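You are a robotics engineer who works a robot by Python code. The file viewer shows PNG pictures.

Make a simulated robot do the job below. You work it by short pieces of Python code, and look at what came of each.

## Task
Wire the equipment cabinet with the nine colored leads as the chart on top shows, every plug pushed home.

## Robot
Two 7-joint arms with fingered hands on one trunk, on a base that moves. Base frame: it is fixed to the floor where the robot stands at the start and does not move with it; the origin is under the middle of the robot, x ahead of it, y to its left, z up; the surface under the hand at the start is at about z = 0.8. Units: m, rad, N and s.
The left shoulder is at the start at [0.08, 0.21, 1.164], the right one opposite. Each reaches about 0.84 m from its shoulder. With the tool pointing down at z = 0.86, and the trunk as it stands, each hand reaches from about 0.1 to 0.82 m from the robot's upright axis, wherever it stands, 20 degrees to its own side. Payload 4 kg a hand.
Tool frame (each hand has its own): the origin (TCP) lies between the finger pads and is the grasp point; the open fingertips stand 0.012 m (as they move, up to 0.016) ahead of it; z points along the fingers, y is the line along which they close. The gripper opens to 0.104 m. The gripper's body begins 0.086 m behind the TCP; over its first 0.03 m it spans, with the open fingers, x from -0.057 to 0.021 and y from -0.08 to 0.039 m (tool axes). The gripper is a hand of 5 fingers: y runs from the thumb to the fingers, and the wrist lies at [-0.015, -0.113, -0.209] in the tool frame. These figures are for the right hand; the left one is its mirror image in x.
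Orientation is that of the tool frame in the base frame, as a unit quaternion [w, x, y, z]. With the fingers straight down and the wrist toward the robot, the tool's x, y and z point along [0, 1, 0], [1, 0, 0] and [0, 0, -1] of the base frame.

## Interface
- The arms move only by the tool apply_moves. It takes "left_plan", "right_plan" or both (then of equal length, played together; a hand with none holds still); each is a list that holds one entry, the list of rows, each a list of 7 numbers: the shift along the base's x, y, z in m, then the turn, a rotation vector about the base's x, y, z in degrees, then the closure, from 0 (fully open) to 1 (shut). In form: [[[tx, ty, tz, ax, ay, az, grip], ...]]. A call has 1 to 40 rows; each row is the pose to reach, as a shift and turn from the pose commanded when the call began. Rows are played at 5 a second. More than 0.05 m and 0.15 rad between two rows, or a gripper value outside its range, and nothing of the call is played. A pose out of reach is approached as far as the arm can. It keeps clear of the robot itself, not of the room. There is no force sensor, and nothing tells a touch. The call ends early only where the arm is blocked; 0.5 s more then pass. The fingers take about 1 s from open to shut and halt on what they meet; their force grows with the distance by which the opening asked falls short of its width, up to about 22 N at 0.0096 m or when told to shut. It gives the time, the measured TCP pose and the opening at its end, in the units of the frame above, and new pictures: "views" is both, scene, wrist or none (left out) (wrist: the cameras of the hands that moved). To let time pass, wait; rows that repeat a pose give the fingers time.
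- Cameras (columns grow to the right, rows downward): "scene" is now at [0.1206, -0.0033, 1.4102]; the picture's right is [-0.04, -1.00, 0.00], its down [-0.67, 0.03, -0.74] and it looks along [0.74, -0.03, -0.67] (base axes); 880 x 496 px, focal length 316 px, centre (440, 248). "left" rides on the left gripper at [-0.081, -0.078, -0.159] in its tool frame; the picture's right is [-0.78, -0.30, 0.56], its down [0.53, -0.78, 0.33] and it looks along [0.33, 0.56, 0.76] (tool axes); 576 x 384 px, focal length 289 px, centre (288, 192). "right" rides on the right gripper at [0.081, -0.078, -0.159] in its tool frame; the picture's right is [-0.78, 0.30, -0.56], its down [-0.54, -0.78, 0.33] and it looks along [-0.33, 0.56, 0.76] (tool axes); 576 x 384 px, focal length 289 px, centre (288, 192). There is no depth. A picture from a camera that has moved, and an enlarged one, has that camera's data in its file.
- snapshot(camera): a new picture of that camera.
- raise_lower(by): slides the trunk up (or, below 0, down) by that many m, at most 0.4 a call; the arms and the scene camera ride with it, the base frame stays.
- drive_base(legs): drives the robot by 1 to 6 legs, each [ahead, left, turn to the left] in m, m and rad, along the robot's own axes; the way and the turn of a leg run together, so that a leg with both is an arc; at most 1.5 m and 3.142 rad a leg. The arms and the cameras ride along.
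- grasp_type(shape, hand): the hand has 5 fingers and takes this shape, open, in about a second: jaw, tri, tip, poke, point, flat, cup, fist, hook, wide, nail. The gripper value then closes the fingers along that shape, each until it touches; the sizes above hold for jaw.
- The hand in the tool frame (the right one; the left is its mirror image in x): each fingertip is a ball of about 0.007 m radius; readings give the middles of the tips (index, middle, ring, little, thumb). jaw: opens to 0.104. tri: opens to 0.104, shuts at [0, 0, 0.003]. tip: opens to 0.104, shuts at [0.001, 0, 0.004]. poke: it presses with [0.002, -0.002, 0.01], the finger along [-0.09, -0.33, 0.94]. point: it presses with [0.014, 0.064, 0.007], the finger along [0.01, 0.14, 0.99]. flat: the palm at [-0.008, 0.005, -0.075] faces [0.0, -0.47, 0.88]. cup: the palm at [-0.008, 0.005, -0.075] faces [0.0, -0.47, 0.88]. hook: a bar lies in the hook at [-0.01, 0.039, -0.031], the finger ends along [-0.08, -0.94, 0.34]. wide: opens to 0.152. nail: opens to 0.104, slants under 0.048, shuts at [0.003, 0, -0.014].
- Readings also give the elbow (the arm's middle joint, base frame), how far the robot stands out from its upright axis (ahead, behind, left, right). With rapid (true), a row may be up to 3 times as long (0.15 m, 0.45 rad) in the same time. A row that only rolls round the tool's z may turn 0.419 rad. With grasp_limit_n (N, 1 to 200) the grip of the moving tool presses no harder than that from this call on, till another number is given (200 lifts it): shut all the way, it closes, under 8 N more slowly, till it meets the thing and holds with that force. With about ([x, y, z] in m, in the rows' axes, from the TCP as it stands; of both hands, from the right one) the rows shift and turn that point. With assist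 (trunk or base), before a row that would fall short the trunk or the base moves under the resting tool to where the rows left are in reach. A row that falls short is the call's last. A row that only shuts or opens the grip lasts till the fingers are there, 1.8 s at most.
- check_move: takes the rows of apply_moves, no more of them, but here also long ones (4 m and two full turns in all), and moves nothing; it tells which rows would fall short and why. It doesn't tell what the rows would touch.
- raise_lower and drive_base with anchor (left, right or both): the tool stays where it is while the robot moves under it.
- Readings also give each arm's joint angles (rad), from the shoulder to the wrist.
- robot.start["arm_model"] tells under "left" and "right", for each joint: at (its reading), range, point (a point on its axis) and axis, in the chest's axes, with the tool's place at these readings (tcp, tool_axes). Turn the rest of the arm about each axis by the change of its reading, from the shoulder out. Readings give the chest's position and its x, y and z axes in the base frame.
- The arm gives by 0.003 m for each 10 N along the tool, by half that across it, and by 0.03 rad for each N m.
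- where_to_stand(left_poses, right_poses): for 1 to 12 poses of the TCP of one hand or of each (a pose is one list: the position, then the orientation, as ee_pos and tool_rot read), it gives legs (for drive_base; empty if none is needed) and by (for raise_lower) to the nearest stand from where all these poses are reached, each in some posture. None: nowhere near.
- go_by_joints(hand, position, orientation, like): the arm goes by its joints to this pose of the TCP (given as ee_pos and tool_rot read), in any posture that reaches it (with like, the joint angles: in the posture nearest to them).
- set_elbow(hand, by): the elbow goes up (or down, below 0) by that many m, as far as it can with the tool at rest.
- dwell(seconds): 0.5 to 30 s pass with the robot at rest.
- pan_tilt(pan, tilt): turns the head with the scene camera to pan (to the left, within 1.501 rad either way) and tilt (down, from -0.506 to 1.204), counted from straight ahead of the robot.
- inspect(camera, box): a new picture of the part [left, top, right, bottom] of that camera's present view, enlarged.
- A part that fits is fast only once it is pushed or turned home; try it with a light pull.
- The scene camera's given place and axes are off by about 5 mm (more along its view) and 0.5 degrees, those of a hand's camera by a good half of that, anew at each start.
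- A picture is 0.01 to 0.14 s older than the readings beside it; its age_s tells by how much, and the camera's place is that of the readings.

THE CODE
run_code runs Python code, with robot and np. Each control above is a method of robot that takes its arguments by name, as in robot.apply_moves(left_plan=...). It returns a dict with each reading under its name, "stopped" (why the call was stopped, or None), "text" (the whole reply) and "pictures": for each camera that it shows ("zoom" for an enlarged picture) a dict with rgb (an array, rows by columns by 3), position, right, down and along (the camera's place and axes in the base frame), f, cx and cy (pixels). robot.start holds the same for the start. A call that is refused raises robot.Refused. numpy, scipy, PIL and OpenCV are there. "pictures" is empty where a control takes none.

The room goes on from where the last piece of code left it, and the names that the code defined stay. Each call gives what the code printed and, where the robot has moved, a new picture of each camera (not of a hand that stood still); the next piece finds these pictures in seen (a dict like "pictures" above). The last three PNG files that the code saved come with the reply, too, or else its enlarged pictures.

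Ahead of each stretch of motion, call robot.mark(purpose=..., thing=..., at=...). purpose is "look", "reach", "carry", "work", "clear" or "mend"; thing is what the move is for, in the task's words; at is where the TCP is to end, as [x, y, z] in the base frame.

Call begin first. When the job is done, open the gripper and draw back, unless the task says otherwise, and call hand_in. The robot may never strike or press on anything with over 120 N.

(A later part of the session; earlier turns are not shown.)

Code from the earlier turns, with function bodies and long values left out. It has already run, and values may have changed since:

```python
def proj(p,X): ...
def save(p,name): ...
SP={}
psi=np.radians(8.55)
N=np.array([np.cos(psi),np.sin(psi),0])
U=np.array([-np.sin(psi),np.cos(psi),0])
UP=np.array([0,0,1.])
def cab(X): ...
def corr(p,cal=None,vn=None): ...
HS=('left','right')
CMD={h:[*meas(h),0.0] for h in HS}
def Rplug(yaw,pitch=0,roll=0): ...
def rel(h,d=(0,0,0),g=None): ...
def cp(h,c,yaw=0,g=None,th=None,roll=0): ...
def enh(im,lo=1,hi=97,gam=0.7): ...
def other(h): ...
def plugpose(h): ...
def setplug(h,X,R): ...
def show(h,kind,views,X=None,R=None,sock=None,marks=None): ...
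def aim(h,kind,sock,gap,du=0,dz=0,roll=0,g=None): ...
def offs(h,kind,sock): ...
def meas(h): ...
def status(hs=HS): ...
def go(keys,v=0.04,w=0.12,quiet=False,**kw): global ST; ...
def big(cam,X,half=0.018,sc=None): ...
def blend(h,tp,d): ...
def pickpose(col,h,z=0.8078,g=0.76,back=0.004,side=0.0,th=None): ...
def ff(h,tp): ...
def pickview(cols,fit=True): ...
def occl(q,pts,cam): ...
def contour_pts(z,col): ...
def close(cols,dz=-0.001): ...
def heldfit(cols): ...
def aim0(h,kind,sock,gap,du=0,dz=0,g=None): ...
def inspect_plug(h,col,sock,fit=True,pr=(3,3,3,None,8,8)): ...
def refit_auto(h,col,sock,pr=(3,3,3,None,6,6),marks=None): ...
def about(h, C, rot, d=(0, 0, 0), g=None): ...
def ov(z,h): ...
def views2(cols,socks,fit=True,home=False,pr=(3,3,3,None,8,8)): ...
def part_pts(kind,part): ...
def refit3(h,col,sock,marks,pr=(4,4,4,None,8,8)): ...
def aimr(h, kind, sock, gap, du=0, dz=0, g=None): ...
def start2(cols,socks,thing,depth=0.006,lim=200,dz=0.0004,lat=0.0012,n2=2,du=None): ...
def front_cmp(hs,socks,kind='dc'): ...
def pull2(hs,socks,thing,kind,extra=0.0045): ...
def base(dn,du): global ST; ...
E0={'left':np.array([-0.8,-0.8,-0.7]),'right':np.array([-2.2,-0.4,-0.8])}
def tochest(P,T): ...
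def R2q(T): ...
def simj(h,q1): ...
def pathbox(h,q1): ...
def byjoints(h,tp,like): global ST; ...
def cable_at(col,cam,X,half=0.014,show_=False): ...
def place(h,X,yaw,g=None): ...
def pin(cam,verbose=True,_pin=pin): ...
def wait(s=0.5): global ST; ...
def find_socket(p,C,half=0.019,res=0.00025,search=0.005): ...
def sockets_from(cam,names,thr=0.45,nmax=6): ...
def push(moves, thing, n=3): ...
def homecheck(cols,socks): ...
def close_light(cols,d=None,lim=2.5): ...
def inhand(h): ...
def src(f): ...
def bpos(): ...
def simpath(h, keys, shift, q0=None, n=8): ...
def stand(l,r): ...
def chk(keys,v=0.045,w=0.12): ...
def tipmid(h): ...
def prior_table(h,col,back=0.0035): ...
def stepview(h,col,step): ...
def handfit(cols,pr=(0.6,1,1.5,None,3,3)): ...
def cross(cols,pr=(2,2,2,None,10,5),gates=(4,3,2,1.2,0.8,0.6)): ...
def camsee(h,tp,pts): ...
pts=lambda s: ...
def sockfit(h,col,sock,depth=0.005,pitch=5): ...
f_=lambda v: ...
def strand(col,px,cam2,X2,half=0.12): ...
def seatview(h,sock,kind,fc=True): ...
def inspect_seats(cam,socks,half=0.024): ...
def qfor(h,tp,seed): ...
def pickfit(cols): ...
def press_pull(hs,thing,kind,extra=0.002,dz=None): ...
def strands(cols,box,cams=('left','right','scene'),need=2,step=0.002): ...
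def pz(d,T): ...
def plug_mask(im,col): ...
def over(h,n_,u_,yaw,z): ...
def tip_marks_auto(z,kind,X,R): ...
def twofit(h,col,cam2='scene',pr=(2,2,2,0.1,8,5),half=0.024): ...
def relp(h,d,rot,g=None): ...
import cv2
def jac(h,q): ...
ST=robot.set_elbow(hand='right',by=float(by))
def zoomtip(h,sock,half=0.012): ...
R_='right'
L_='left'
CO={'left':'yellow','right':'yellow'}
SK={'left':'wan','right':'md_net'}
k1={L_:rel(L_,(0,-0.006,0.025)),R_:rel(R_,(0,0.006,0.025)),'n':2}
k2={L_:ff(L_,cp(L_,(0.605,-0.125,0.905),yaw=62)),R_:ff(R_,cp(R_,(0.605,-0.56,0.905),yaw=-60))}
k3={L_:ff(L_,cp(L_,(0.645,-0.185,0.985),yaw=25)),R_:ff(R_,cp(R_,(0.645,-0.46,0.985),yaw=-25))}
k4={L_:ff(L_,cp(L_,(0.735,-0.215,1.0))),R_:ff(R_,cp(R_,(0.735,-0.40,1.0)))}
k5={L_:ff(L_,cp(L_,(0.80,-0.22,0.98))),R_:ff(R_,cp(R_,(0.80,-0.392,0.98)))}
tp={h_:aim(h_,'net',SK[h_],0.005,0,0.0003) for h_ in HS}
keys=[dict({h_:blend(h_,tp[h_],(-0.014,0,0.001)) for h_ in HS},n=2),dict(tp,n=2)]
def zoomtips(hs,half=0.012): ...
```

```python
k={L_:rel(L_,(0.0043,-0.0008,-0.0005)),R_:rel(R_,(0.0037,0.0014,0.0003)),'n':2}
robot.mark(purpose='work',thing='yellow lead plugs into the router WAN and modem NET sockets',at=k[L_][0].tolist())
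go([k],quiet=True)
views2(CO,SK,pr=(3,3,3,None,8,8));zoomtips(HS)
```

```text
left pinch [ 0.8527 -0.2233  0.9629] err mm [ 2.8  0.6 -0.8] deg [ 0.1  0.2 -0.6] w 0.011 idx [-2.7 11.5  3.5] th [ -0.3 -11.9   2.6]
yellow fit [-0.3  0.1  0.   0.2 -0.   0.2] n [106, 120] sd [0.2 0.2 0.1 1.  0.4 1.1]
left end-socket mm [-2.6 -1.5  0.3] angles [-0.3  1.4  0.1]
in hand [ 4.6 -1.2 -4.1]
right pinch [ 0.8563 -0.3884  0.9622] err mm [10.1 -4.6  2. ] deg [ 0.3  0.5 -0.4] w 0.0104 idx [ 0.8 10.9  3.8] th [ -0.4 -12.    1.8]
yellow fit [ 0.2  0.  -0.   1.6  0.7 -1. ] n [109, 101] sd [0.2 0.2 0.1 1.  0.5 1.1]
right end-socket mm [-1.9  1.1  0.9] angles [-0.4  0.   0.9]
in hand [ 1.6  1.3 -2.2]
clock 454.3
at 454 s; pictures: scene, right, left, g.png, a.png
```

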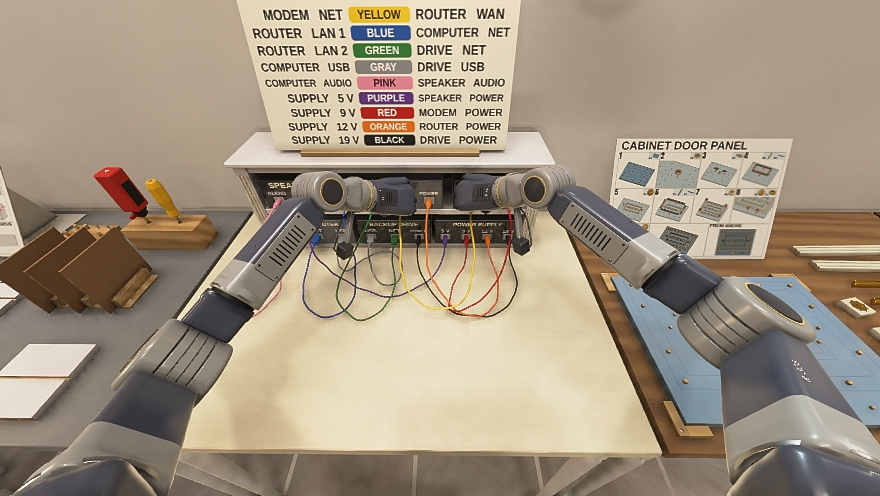

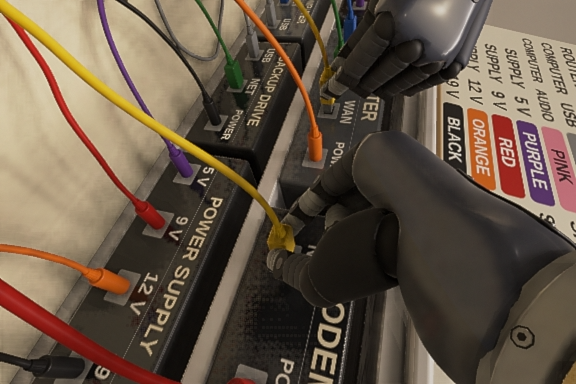

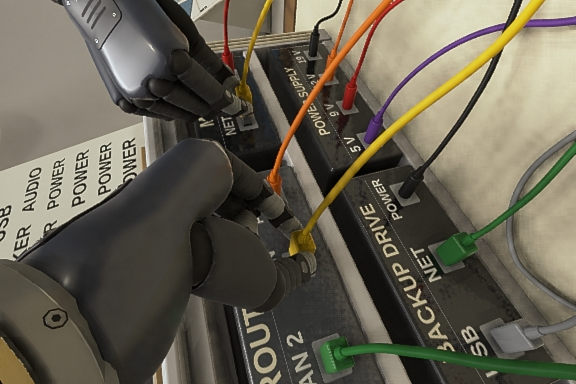

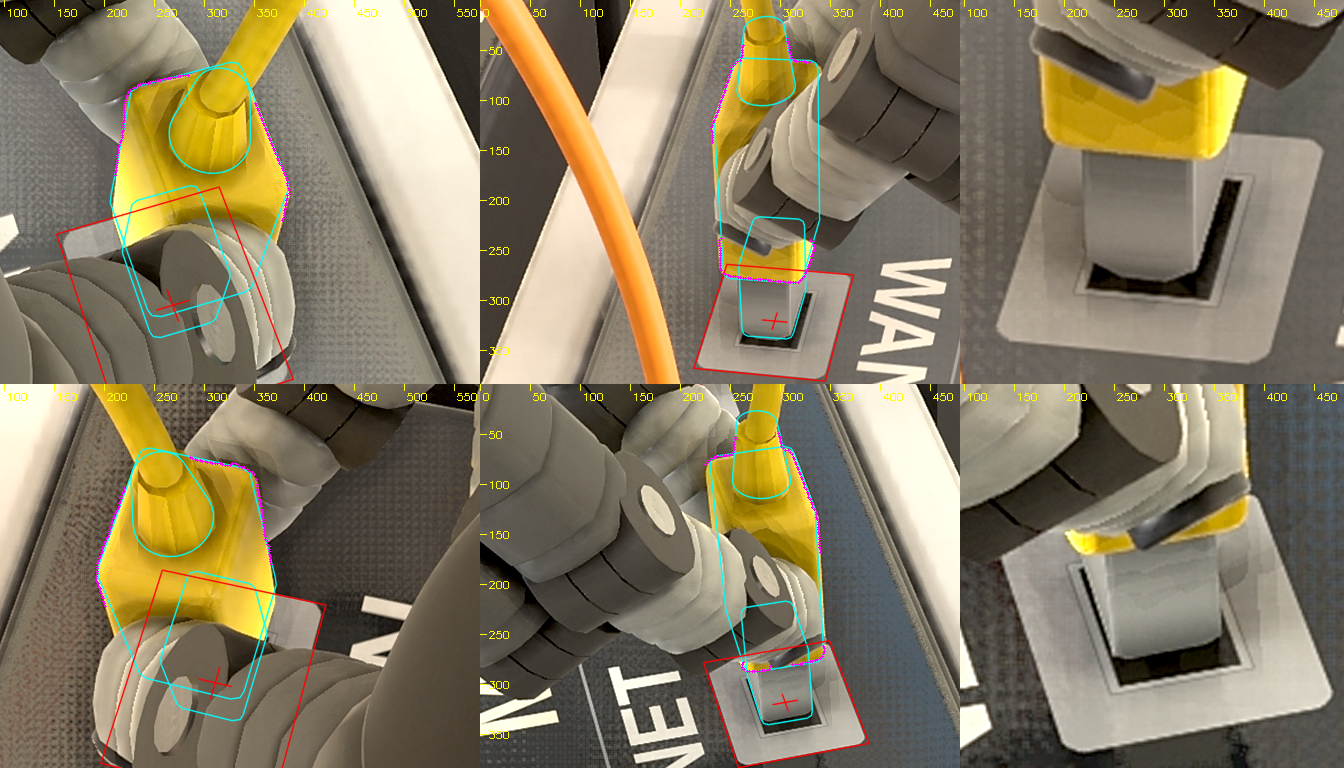

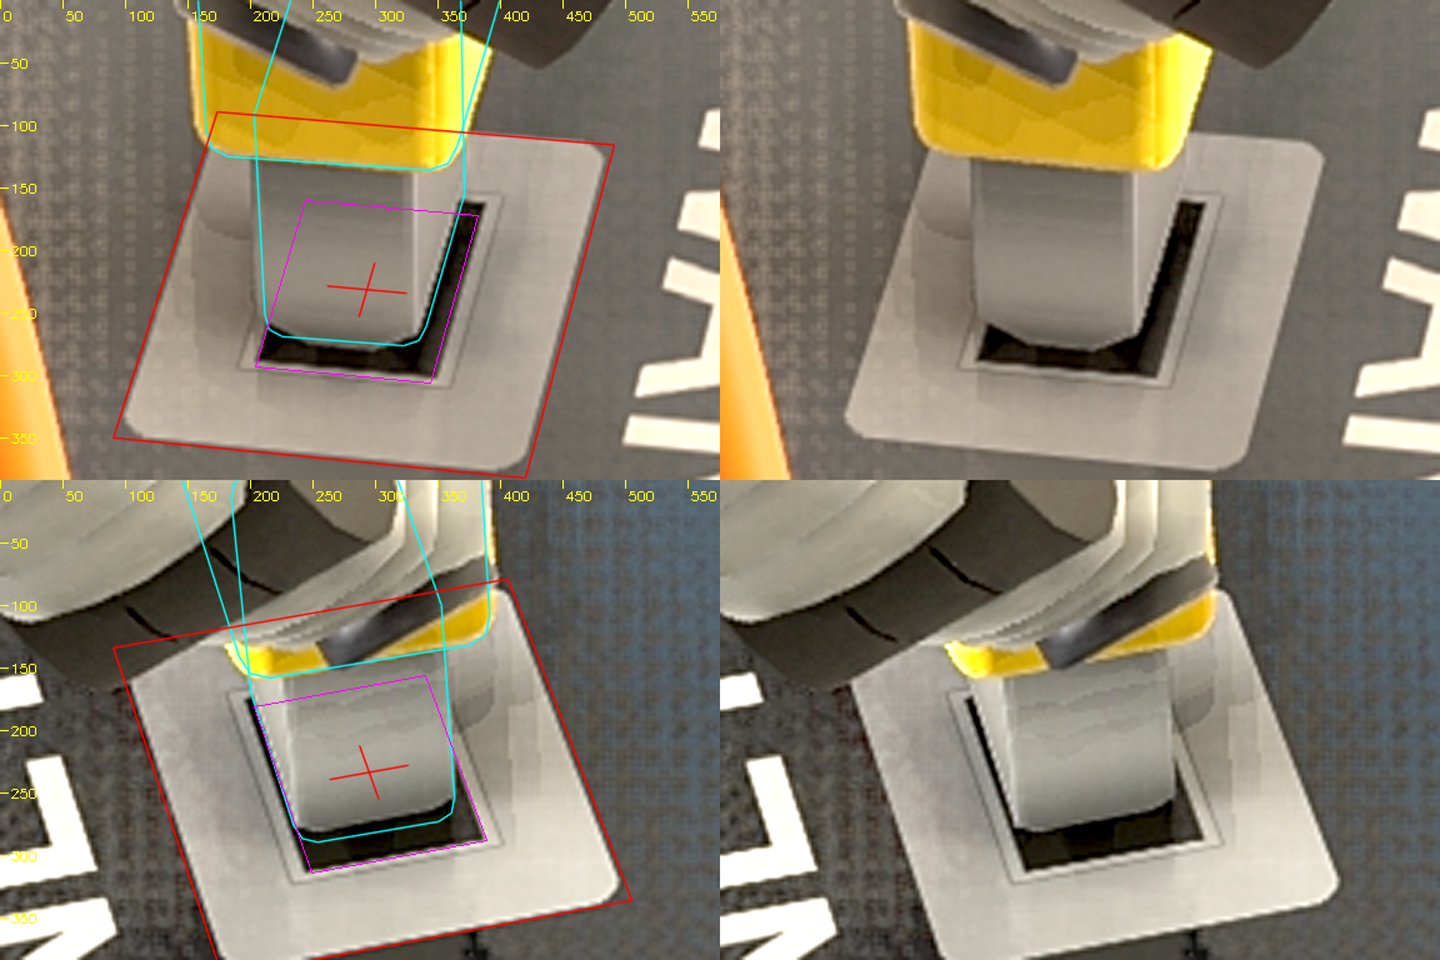

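```python
keys=[{L_:rel(L_,(0.001,0.0007,0.0002)),R_:rel(R_,(0.0008,-0.0001,-0.0001)),'n':1},{L_:rel(L_,(0.0058,0.0010,0.0002)),R_:rel(R_,(0.005,-0.0003,-0.0001)),'n':3}]
robot.mark(purpose='work',thing='yellow lead plugs into the router WAN and modem NET sockets',at=keys[-1][L_][0].tolist())
go(keys,quiet=True)
views2(CO,SK,pr=(3,3,3,None,8,8));zoomtips(HS)
```

```text
left pinch [ 0.8567 -0.2233  0.9639] err mm [ 1.  -0.4  0.1] deg [ 0.1  0.2 -0.6] w 0.011 idx [-2.7 11.5  3.5] th [ -0.3 -11.9   2.6]
yellow fit [-0.1 -0.2 -0.1 -0.2  1.1 -0.8] n [107, 123] sd [0.2 0.2 0.1 1.  0.4 1.1]
left end-socket mm [ 1.3 -2.   0.7] angles [-1.2  0.3 -0.1]
in hand [ 4.5 -1.4 -4.2]
right pinch [ 0.8583 -0.3874  0.9626] err mm [ 7.2 -3.3  2.5] deg [ 0.4  0.7 -0.3] w 0.0106 idx [ 0.8 10.9  3.8] th [  2.2 -13.    2.4]
yellow fit [-1.2  0.1 -0.5  1.3 -2.2 -3.3] n [103, 88] sd [0.2 0.2 0.1 0.8 0.6 1.2]
right end-socket mm [-1.2  0.8  1.6] angles [-3.7  1.9  2.3]
in hand [ 0.5  1.4 -2.6]
clock 455.4
at 455 s; pictures: scene, left, g.png, a.png
```

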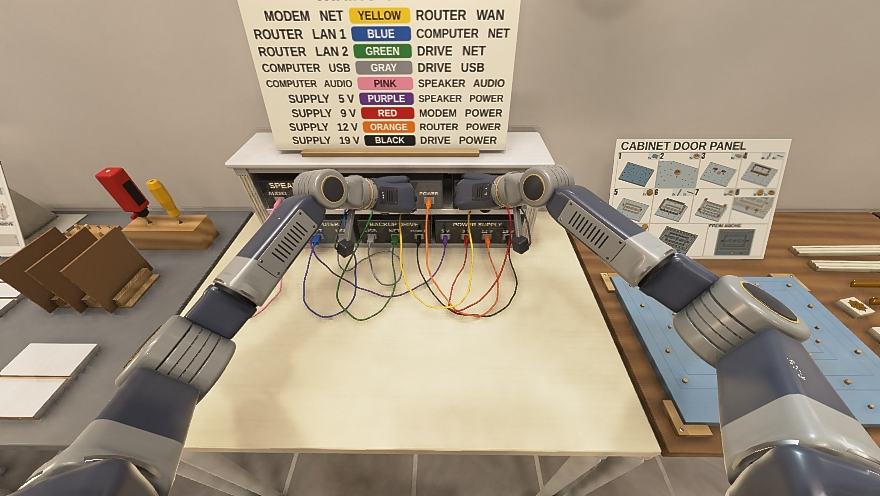

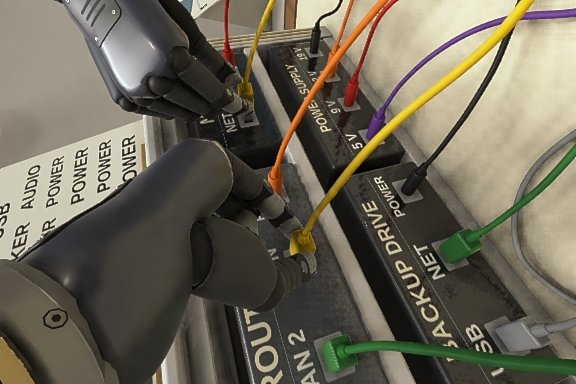

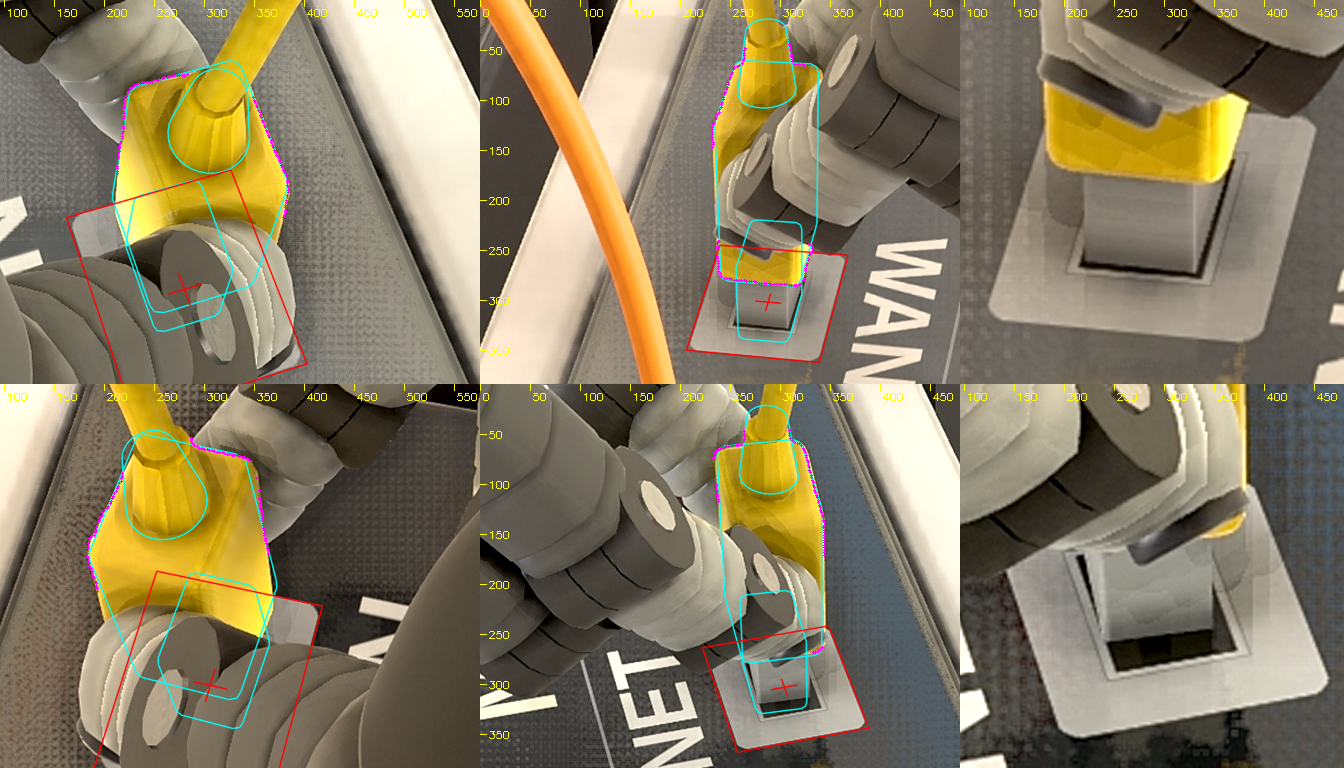

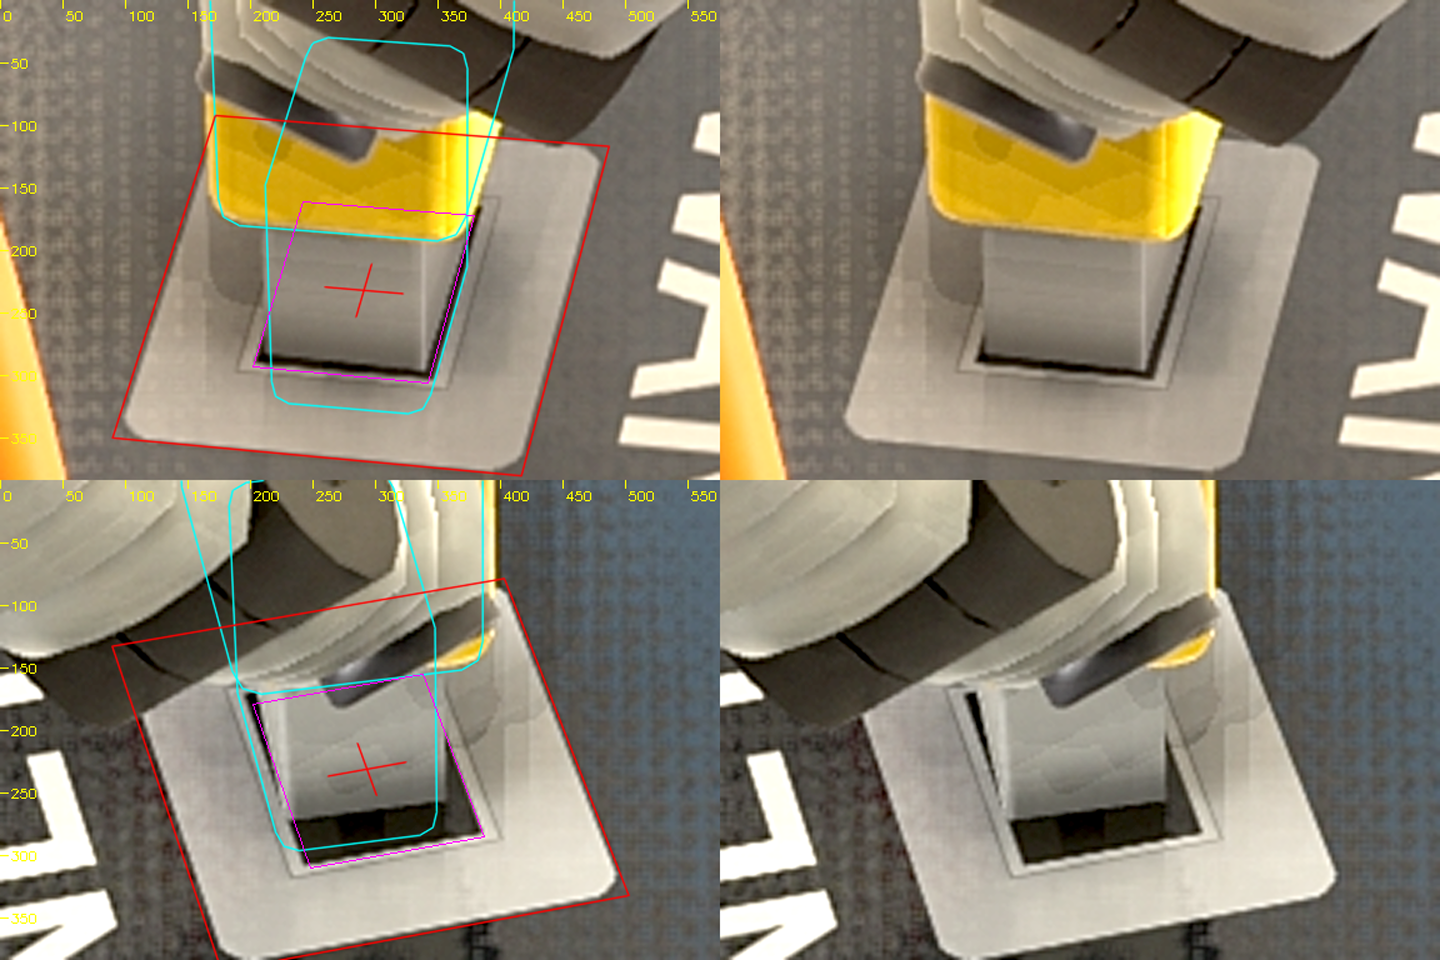

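```python
keys=[{R_:rel(R_,(-0.0042,0.0004,-0.0002)),'n':2},{R_:rel(R_,(-0.0038,0.0020,-0.0004)),'n':1}]
robot.mark(purpose='mend',thing='yellow lead plug at the modem NET socket',at=keys[-1][R_][0].tolist())
go(keys,quiet=True)
views2({R_:'yellow'},SK,pr=(3,3,3,None,8,8));zoomtips([R_])
```

```text
right pinch [ 0.8575 -0.3874  0.9623] err mm [10.1 -5.3  2.7] deg [ 0.3  0.5 -0.5] w 0.0106 idx [ 0.8 10.9  3.8] th [  2.2 -13.    2.4]
yellow fit [ 0.5 -0.   0.2 -0.8  0.8  0.6] n [104, 93] sd [0.2 0.2 0.1 0.8 0.6 1.2]
right end-socket mm [-1.5  0.9  1.4] angles [-3.2  1.3  1.4]
in hand [ 1.   1.3 -2.4]
clock 456.4
at 456 s; pictures: scene, g.png, a.png
```

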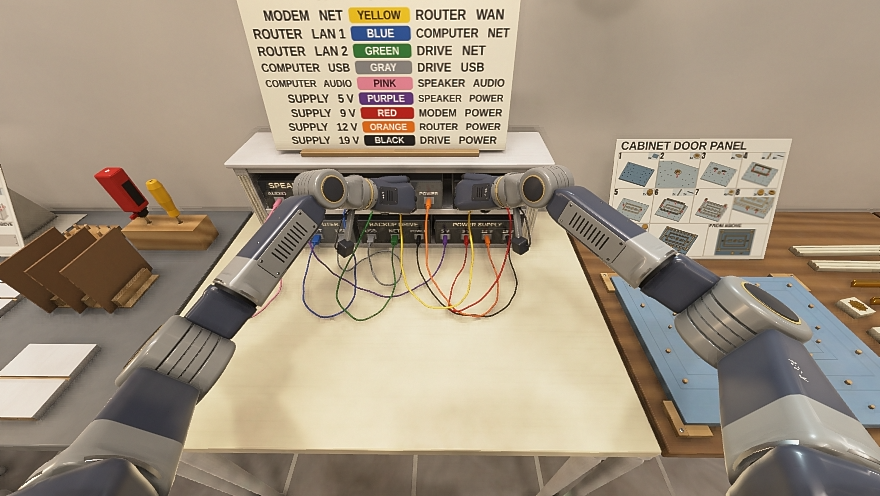

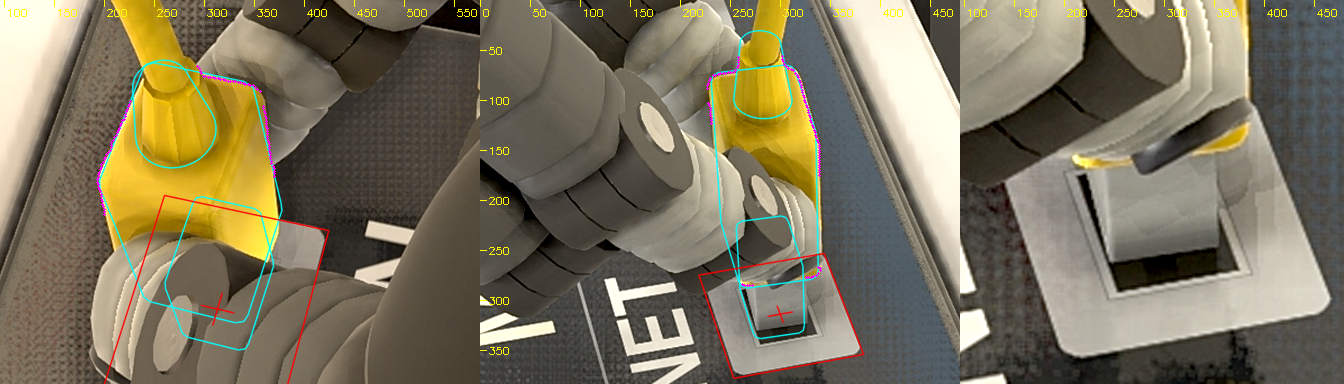

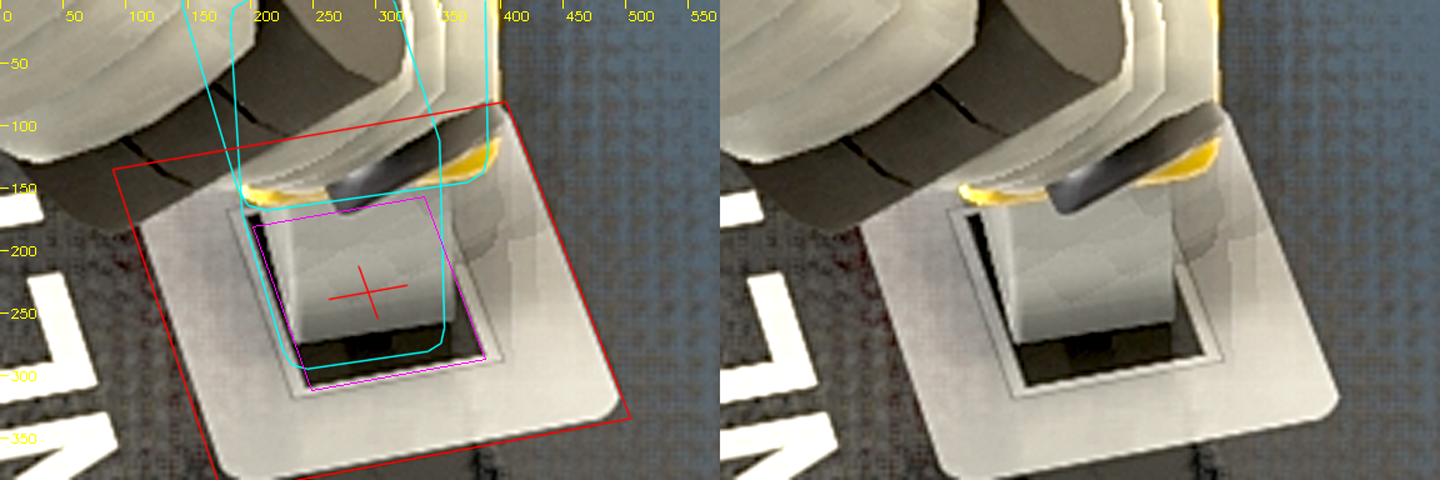

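```python
keys=[{R_:rel(R_,(-0.0006,0.0024,-0.0003)),'n':2}]
robot.mark(purpose='work',thing='yellow lead plug into the modem NET socket',at=keys[-1][R_][0].tolist())
go(keys,quiet=True)
views2({R_:'yellow'},SK,pr=(3,3,3,None,8,8));zoomtips([R_])
```

```text
right pinch [ 0.8577 -0.3862  0.9613] err mm [10.9 -6.5  1.9] deg [ 0.3  0.5 -0.5] w 0.0109 idx [ 0.8 10.9  3.8] th [ -1.4 -13.9   2.4]
yellow fit [ 0.7 -0.4  0.7 -2.5  0.7  2.7] n [118, 99] sd [0.2 0.1 0.1 1.  0.5 1. ]
right end-socket mm [-0.5  2.9  0.8] angles [-0.4  0.6 -1.1]
in hand [ 1.7  0.9 -1.7]
clock 457.2
at 457 s; pictures: scene, g.png, a.png
```

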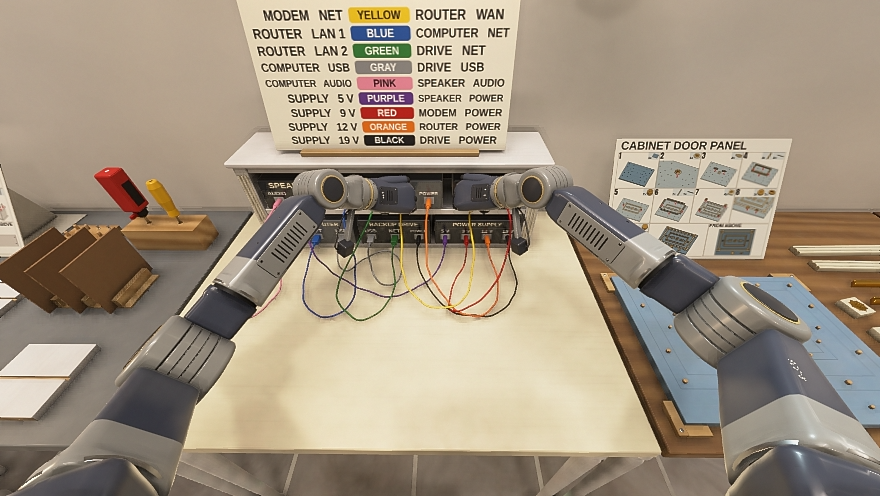

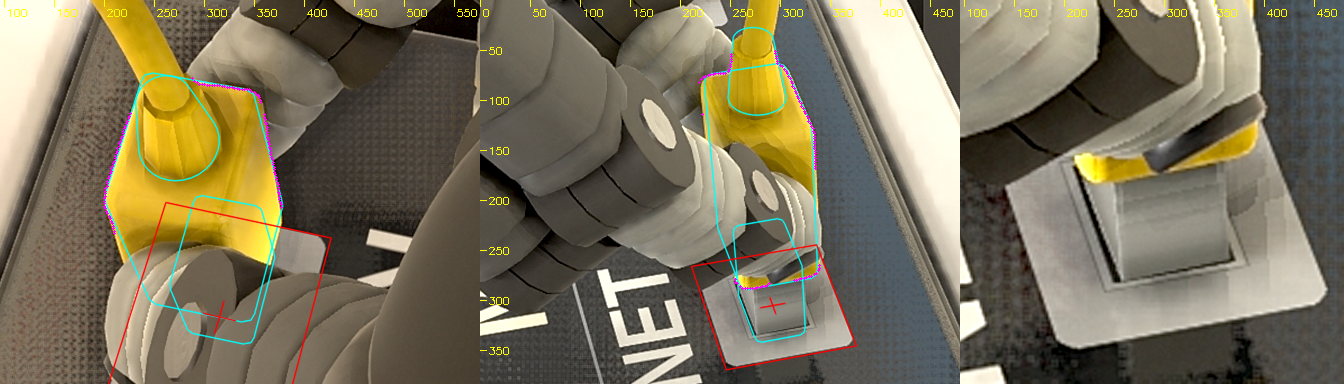

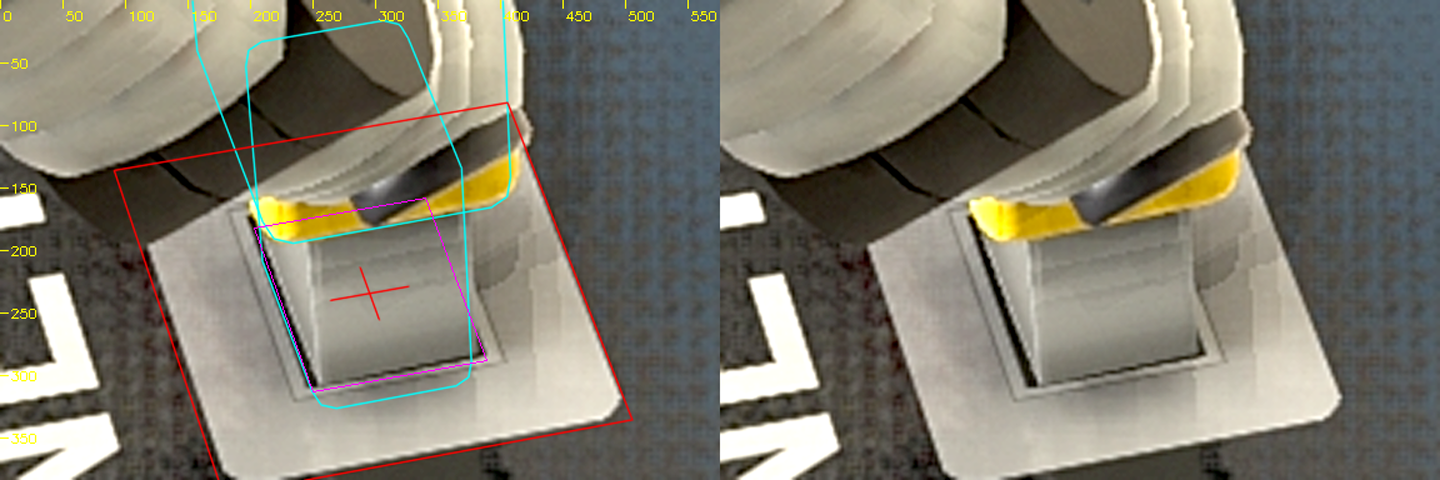

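```python
E0[R_]=np.array([10.3,-5.3,2.0]);E0[L_]=np.array([2.8,1.0,-0.6])
keys=[{L_:rel(L_,(0.004,0.0005,0)),R_:rel(R_,(0.005,-0.0009,0.0002)),'n':2},{L_:rel(L_,(0.009,0.001,0)),R_:rel(R_,(0.011,-0.0015,0.0002)),'n':2},{L_:rel(L_,(0.014,0.0025,0)),R_:rel(R_,(0.0165,-0.0032,0.0002)),'n':2}]
robot.mark(purpose='work',thing='yellow lead plugs into the router WAN and modem NET sockets',at=keys[-1][L_][0].tolist())
go(keys,quiet=True)
for c in HS: pin(c,False)
status()
for h_ in HS: offs(h_,'net',SK[h_]);setplug(h_,SP[SK[h_]]+0.0003*UP-0.0145*N,Rplug(psi))
homecheck(CO,SK)
```

```text
left pinch [ 0.8665 -0.2231  0.9641] err mm [-3.2 -2.6  0.2] deg [ 0.1  0.3 -1. ] w 0.0118 idx [-2.  12.6  4.3] th [ -2.  -11.9   1.9]
right pinch [ 0.8666 -0.3864  0.9629] err mm [ 3.3 -3.5  3.3] deg [ 0.3  1.  -0.2] w 0.0111 idx [ 0.7 10.8  2.6] th [  1.1 -13.1   2.9]
left end-socket mm [11.1 -2.   0.8] angles [-1.6  0.2 -0.1]
right end-socket mm [8.4 2.8 2.1] angles [-0.1  0.1 -1.1]
yellow fit [-1.3 -1.8  0.2 -1.3 -0.3 -0.5] n [100, 120] sd [0.2 0.2 0.1 1.  0.5 1.1]
left end-socket mm [ 9.9 -2.   0.7] angles [-0.5  0.4 -1.3]
in hand [ 3.4 -1.9 -4.4]
yellow fit [-4.8  2.9  1.1 -1.8  0.5  1.2] n [100, 106] sd [0.2 0.2 0.1 0.9 0.5 1. ]
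right end-socket mm [6.4 3.4 1.1] angles [ 1.2 -0.5 -1.8]
in hand [-0.3  0.9 -2.4]
at 459 s; pictures: scene, right, left, g.png
```

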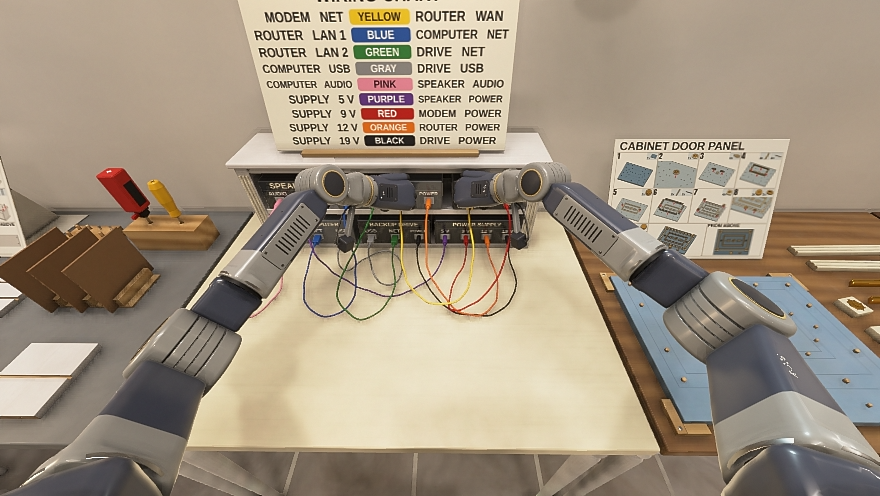

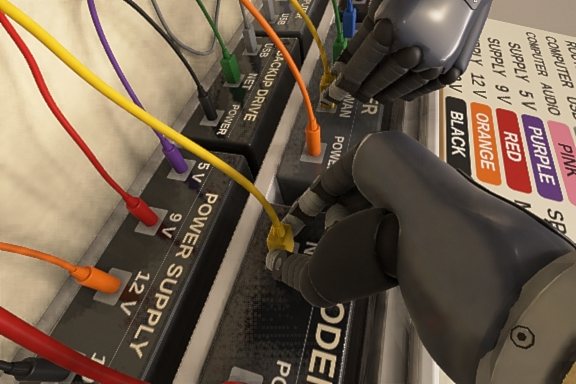

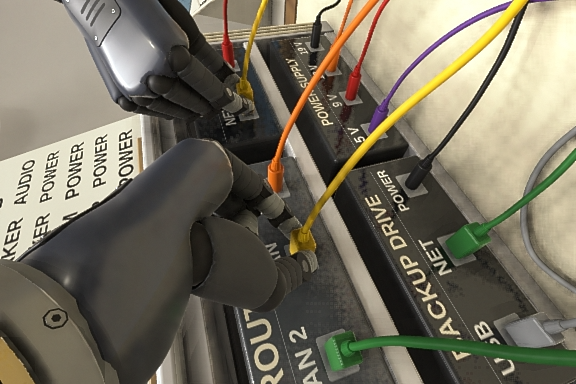

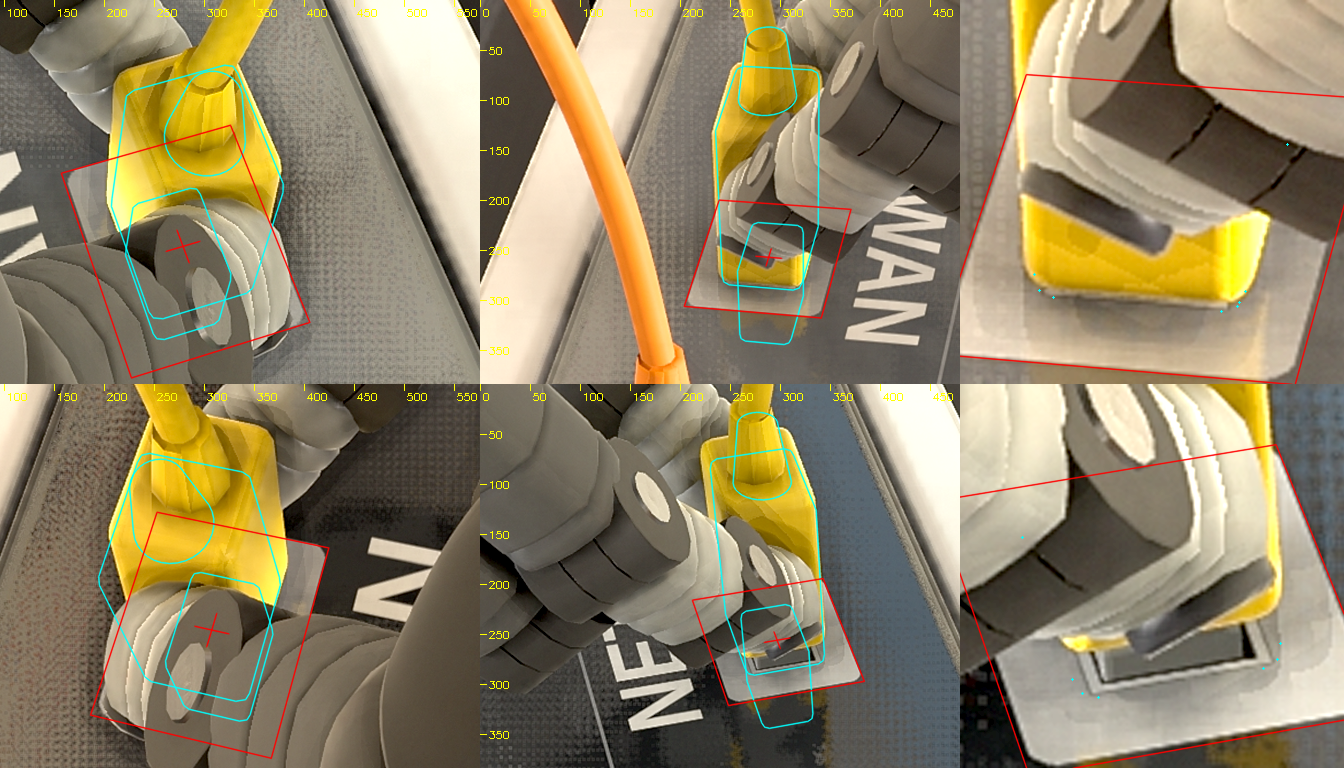

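```python
keys=[{L_:rel(L_,(0.001,0.0007,0)),R_:rel(R_,(0.001,-0.0015,0)),'n':1},{L_:rel(L_,(0.002,0.0012,0)),R_:rel(R_,(0.004,-0.0028,-0.0003)),'n':2}]
robot.mark(purpose='work',thing='yellow lead plugs into the router WAN and modem NET sockets',at=keys[-1][R_][0].tolist())
go(keys,quiet=True)
for c in HS: pin(c,False)
status()
for h_ in HS: offs(h_,'net',SK[h_])
homecheck(CO,SK)
```

```text
left pinch [ 0.8674 -0.2221  0.9641] err mm [-4.2 -2.8  0.3] deg [ 0.   0.5 -1. ] w 0.0118 idx [-2.  12.6  4.3] th [ -2.  -11.9   1.9]
right pinch [ 0.8706 -0.3878  0.9624] err mm [ 3.3 -2.1  3.1] deg [0.5 0.9 0.1] w 0.0111 idx [ 0.7 10.8  2.6] th [  1.1 -13.1   2.9]
left end-socket mm [10.9 -1.1  0.7] angles [-0.6  0.2 -1.4]
right end-socket mm [10.4  2.2  0.7] angles [ 1.5 -0.3 -1.6]
yellow fit [ 0.  -0.2  0.1  0.7  0.2 -1.5] n [99, 124] sd [0.2 0.2 0.1 1.  0.4 1.1]
left end-socket mm [10.9 -1.9  0.7] angles [-2.   0.  -0.7]
in hand [ 3.4 -2.1 -4.3]
yellow fit [ 0.1 -0.  -0.1  2.2  0.8  1.1] n [101, 103] sd [0.2 0.2 0.1 0.9 0.5 1.1]
right end-socket mm [10.4  2.7  0.3] angles [ 2.6 -1.2  0.6]
in hand [-0.2  0.9 -2.4]
at 460 s; pictures: scene, right, g.png
```

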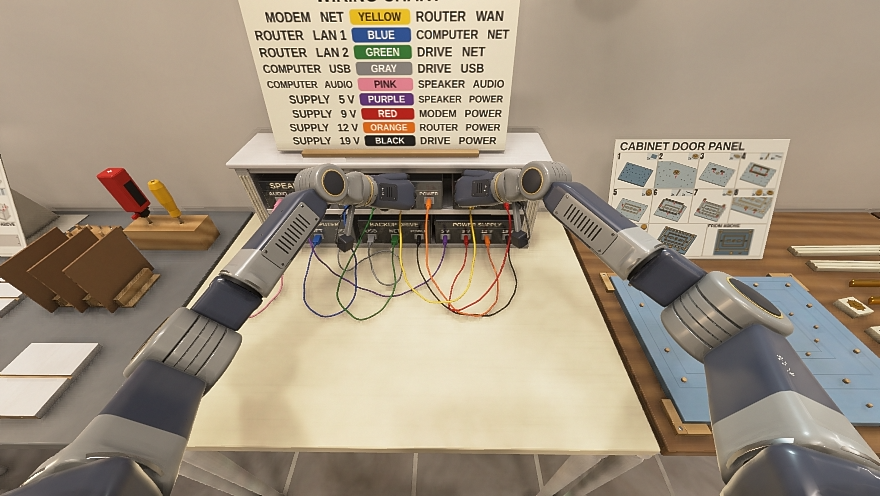

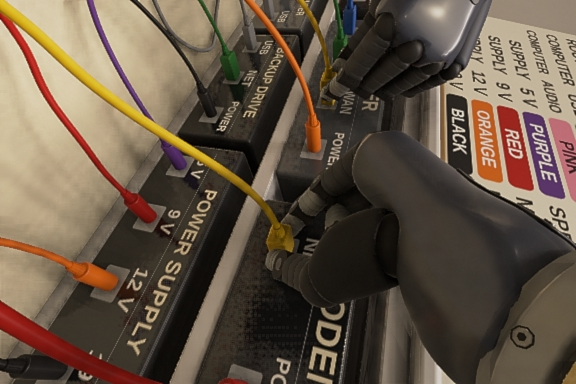

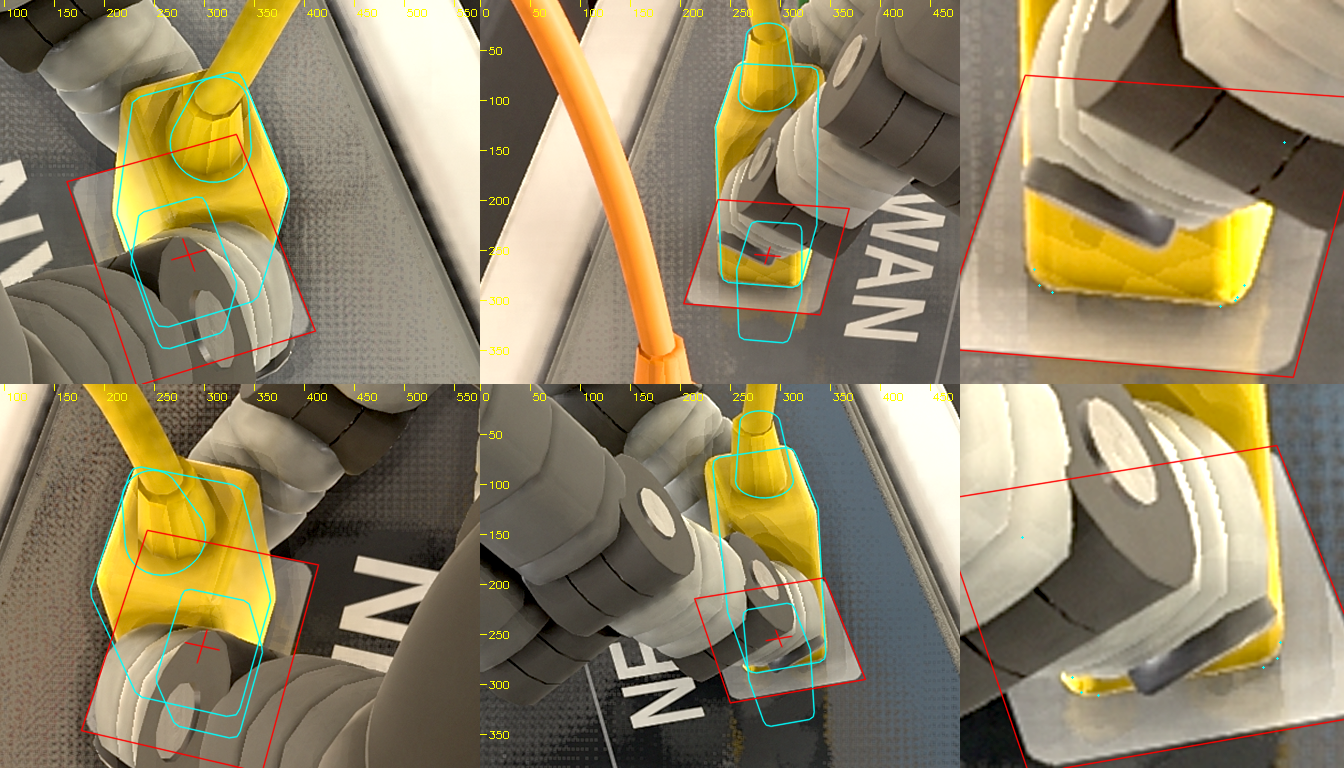

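```python
k={L_:rel(L_,(0.0015,0.0007,0)),R_:rel(R_,(0.002,-0.0008,0)),'n':1}
robot.mark(purpose='work',thing='yellow lead plugs in the router WAN and modem NET sockets',at=k[R_][0].tolist())
go([k],quiet=True)
for c in HS: pin(c,False)
status();a_=np.vstack([seatview(h_,SK[h_],'net') for h_ in HS])
pull2(list(HS),SK,'yellow lead plugs in the router WAN and modem NET sockets','net');b_=np.vstack([seatview(h_,SK[h_],'net') for h_ in HS])
save(a_,'a.png');save(b_,'g.png')
```

```text
left pinch [ 0.8676 -0.2218  0.9644] err mm [-5.6 -3.2  0.5] deg [ 0.1  0.5 -1.1] w 0.0118 idx [-2.  12.6  4.3] th [ -2.  -11.9   1.9]
right pinch [ 0.8711 -0.388   0.9624] err mm [ 1.8 -1.5  3.1] deg [0.4 1.  0.2] w 0.0114 idx [ 0.7 10.8  2.6] th [  1.9 -14.5   2.4]
left pinch [ 0.8653 -0.2219  0.9629] err mm [ 5.   0.8 -0.9] deg [ 0.1  0.1 -0.5] w 0.0116 idx [-0.7 13.   4.2] th [  0.3 -12.2   1.6]
right pinch [ 0.8695 -0.3878  0.9612] err mm [13.2 -5.1  1.9] deg [ 0.4  0.5 -0.3] w 0.0119 idx [ 1.9 10.3  3.2] th [ -1.3 -13.6   2.8]
at 461 s; pictures: scene, a.png, g.png
```

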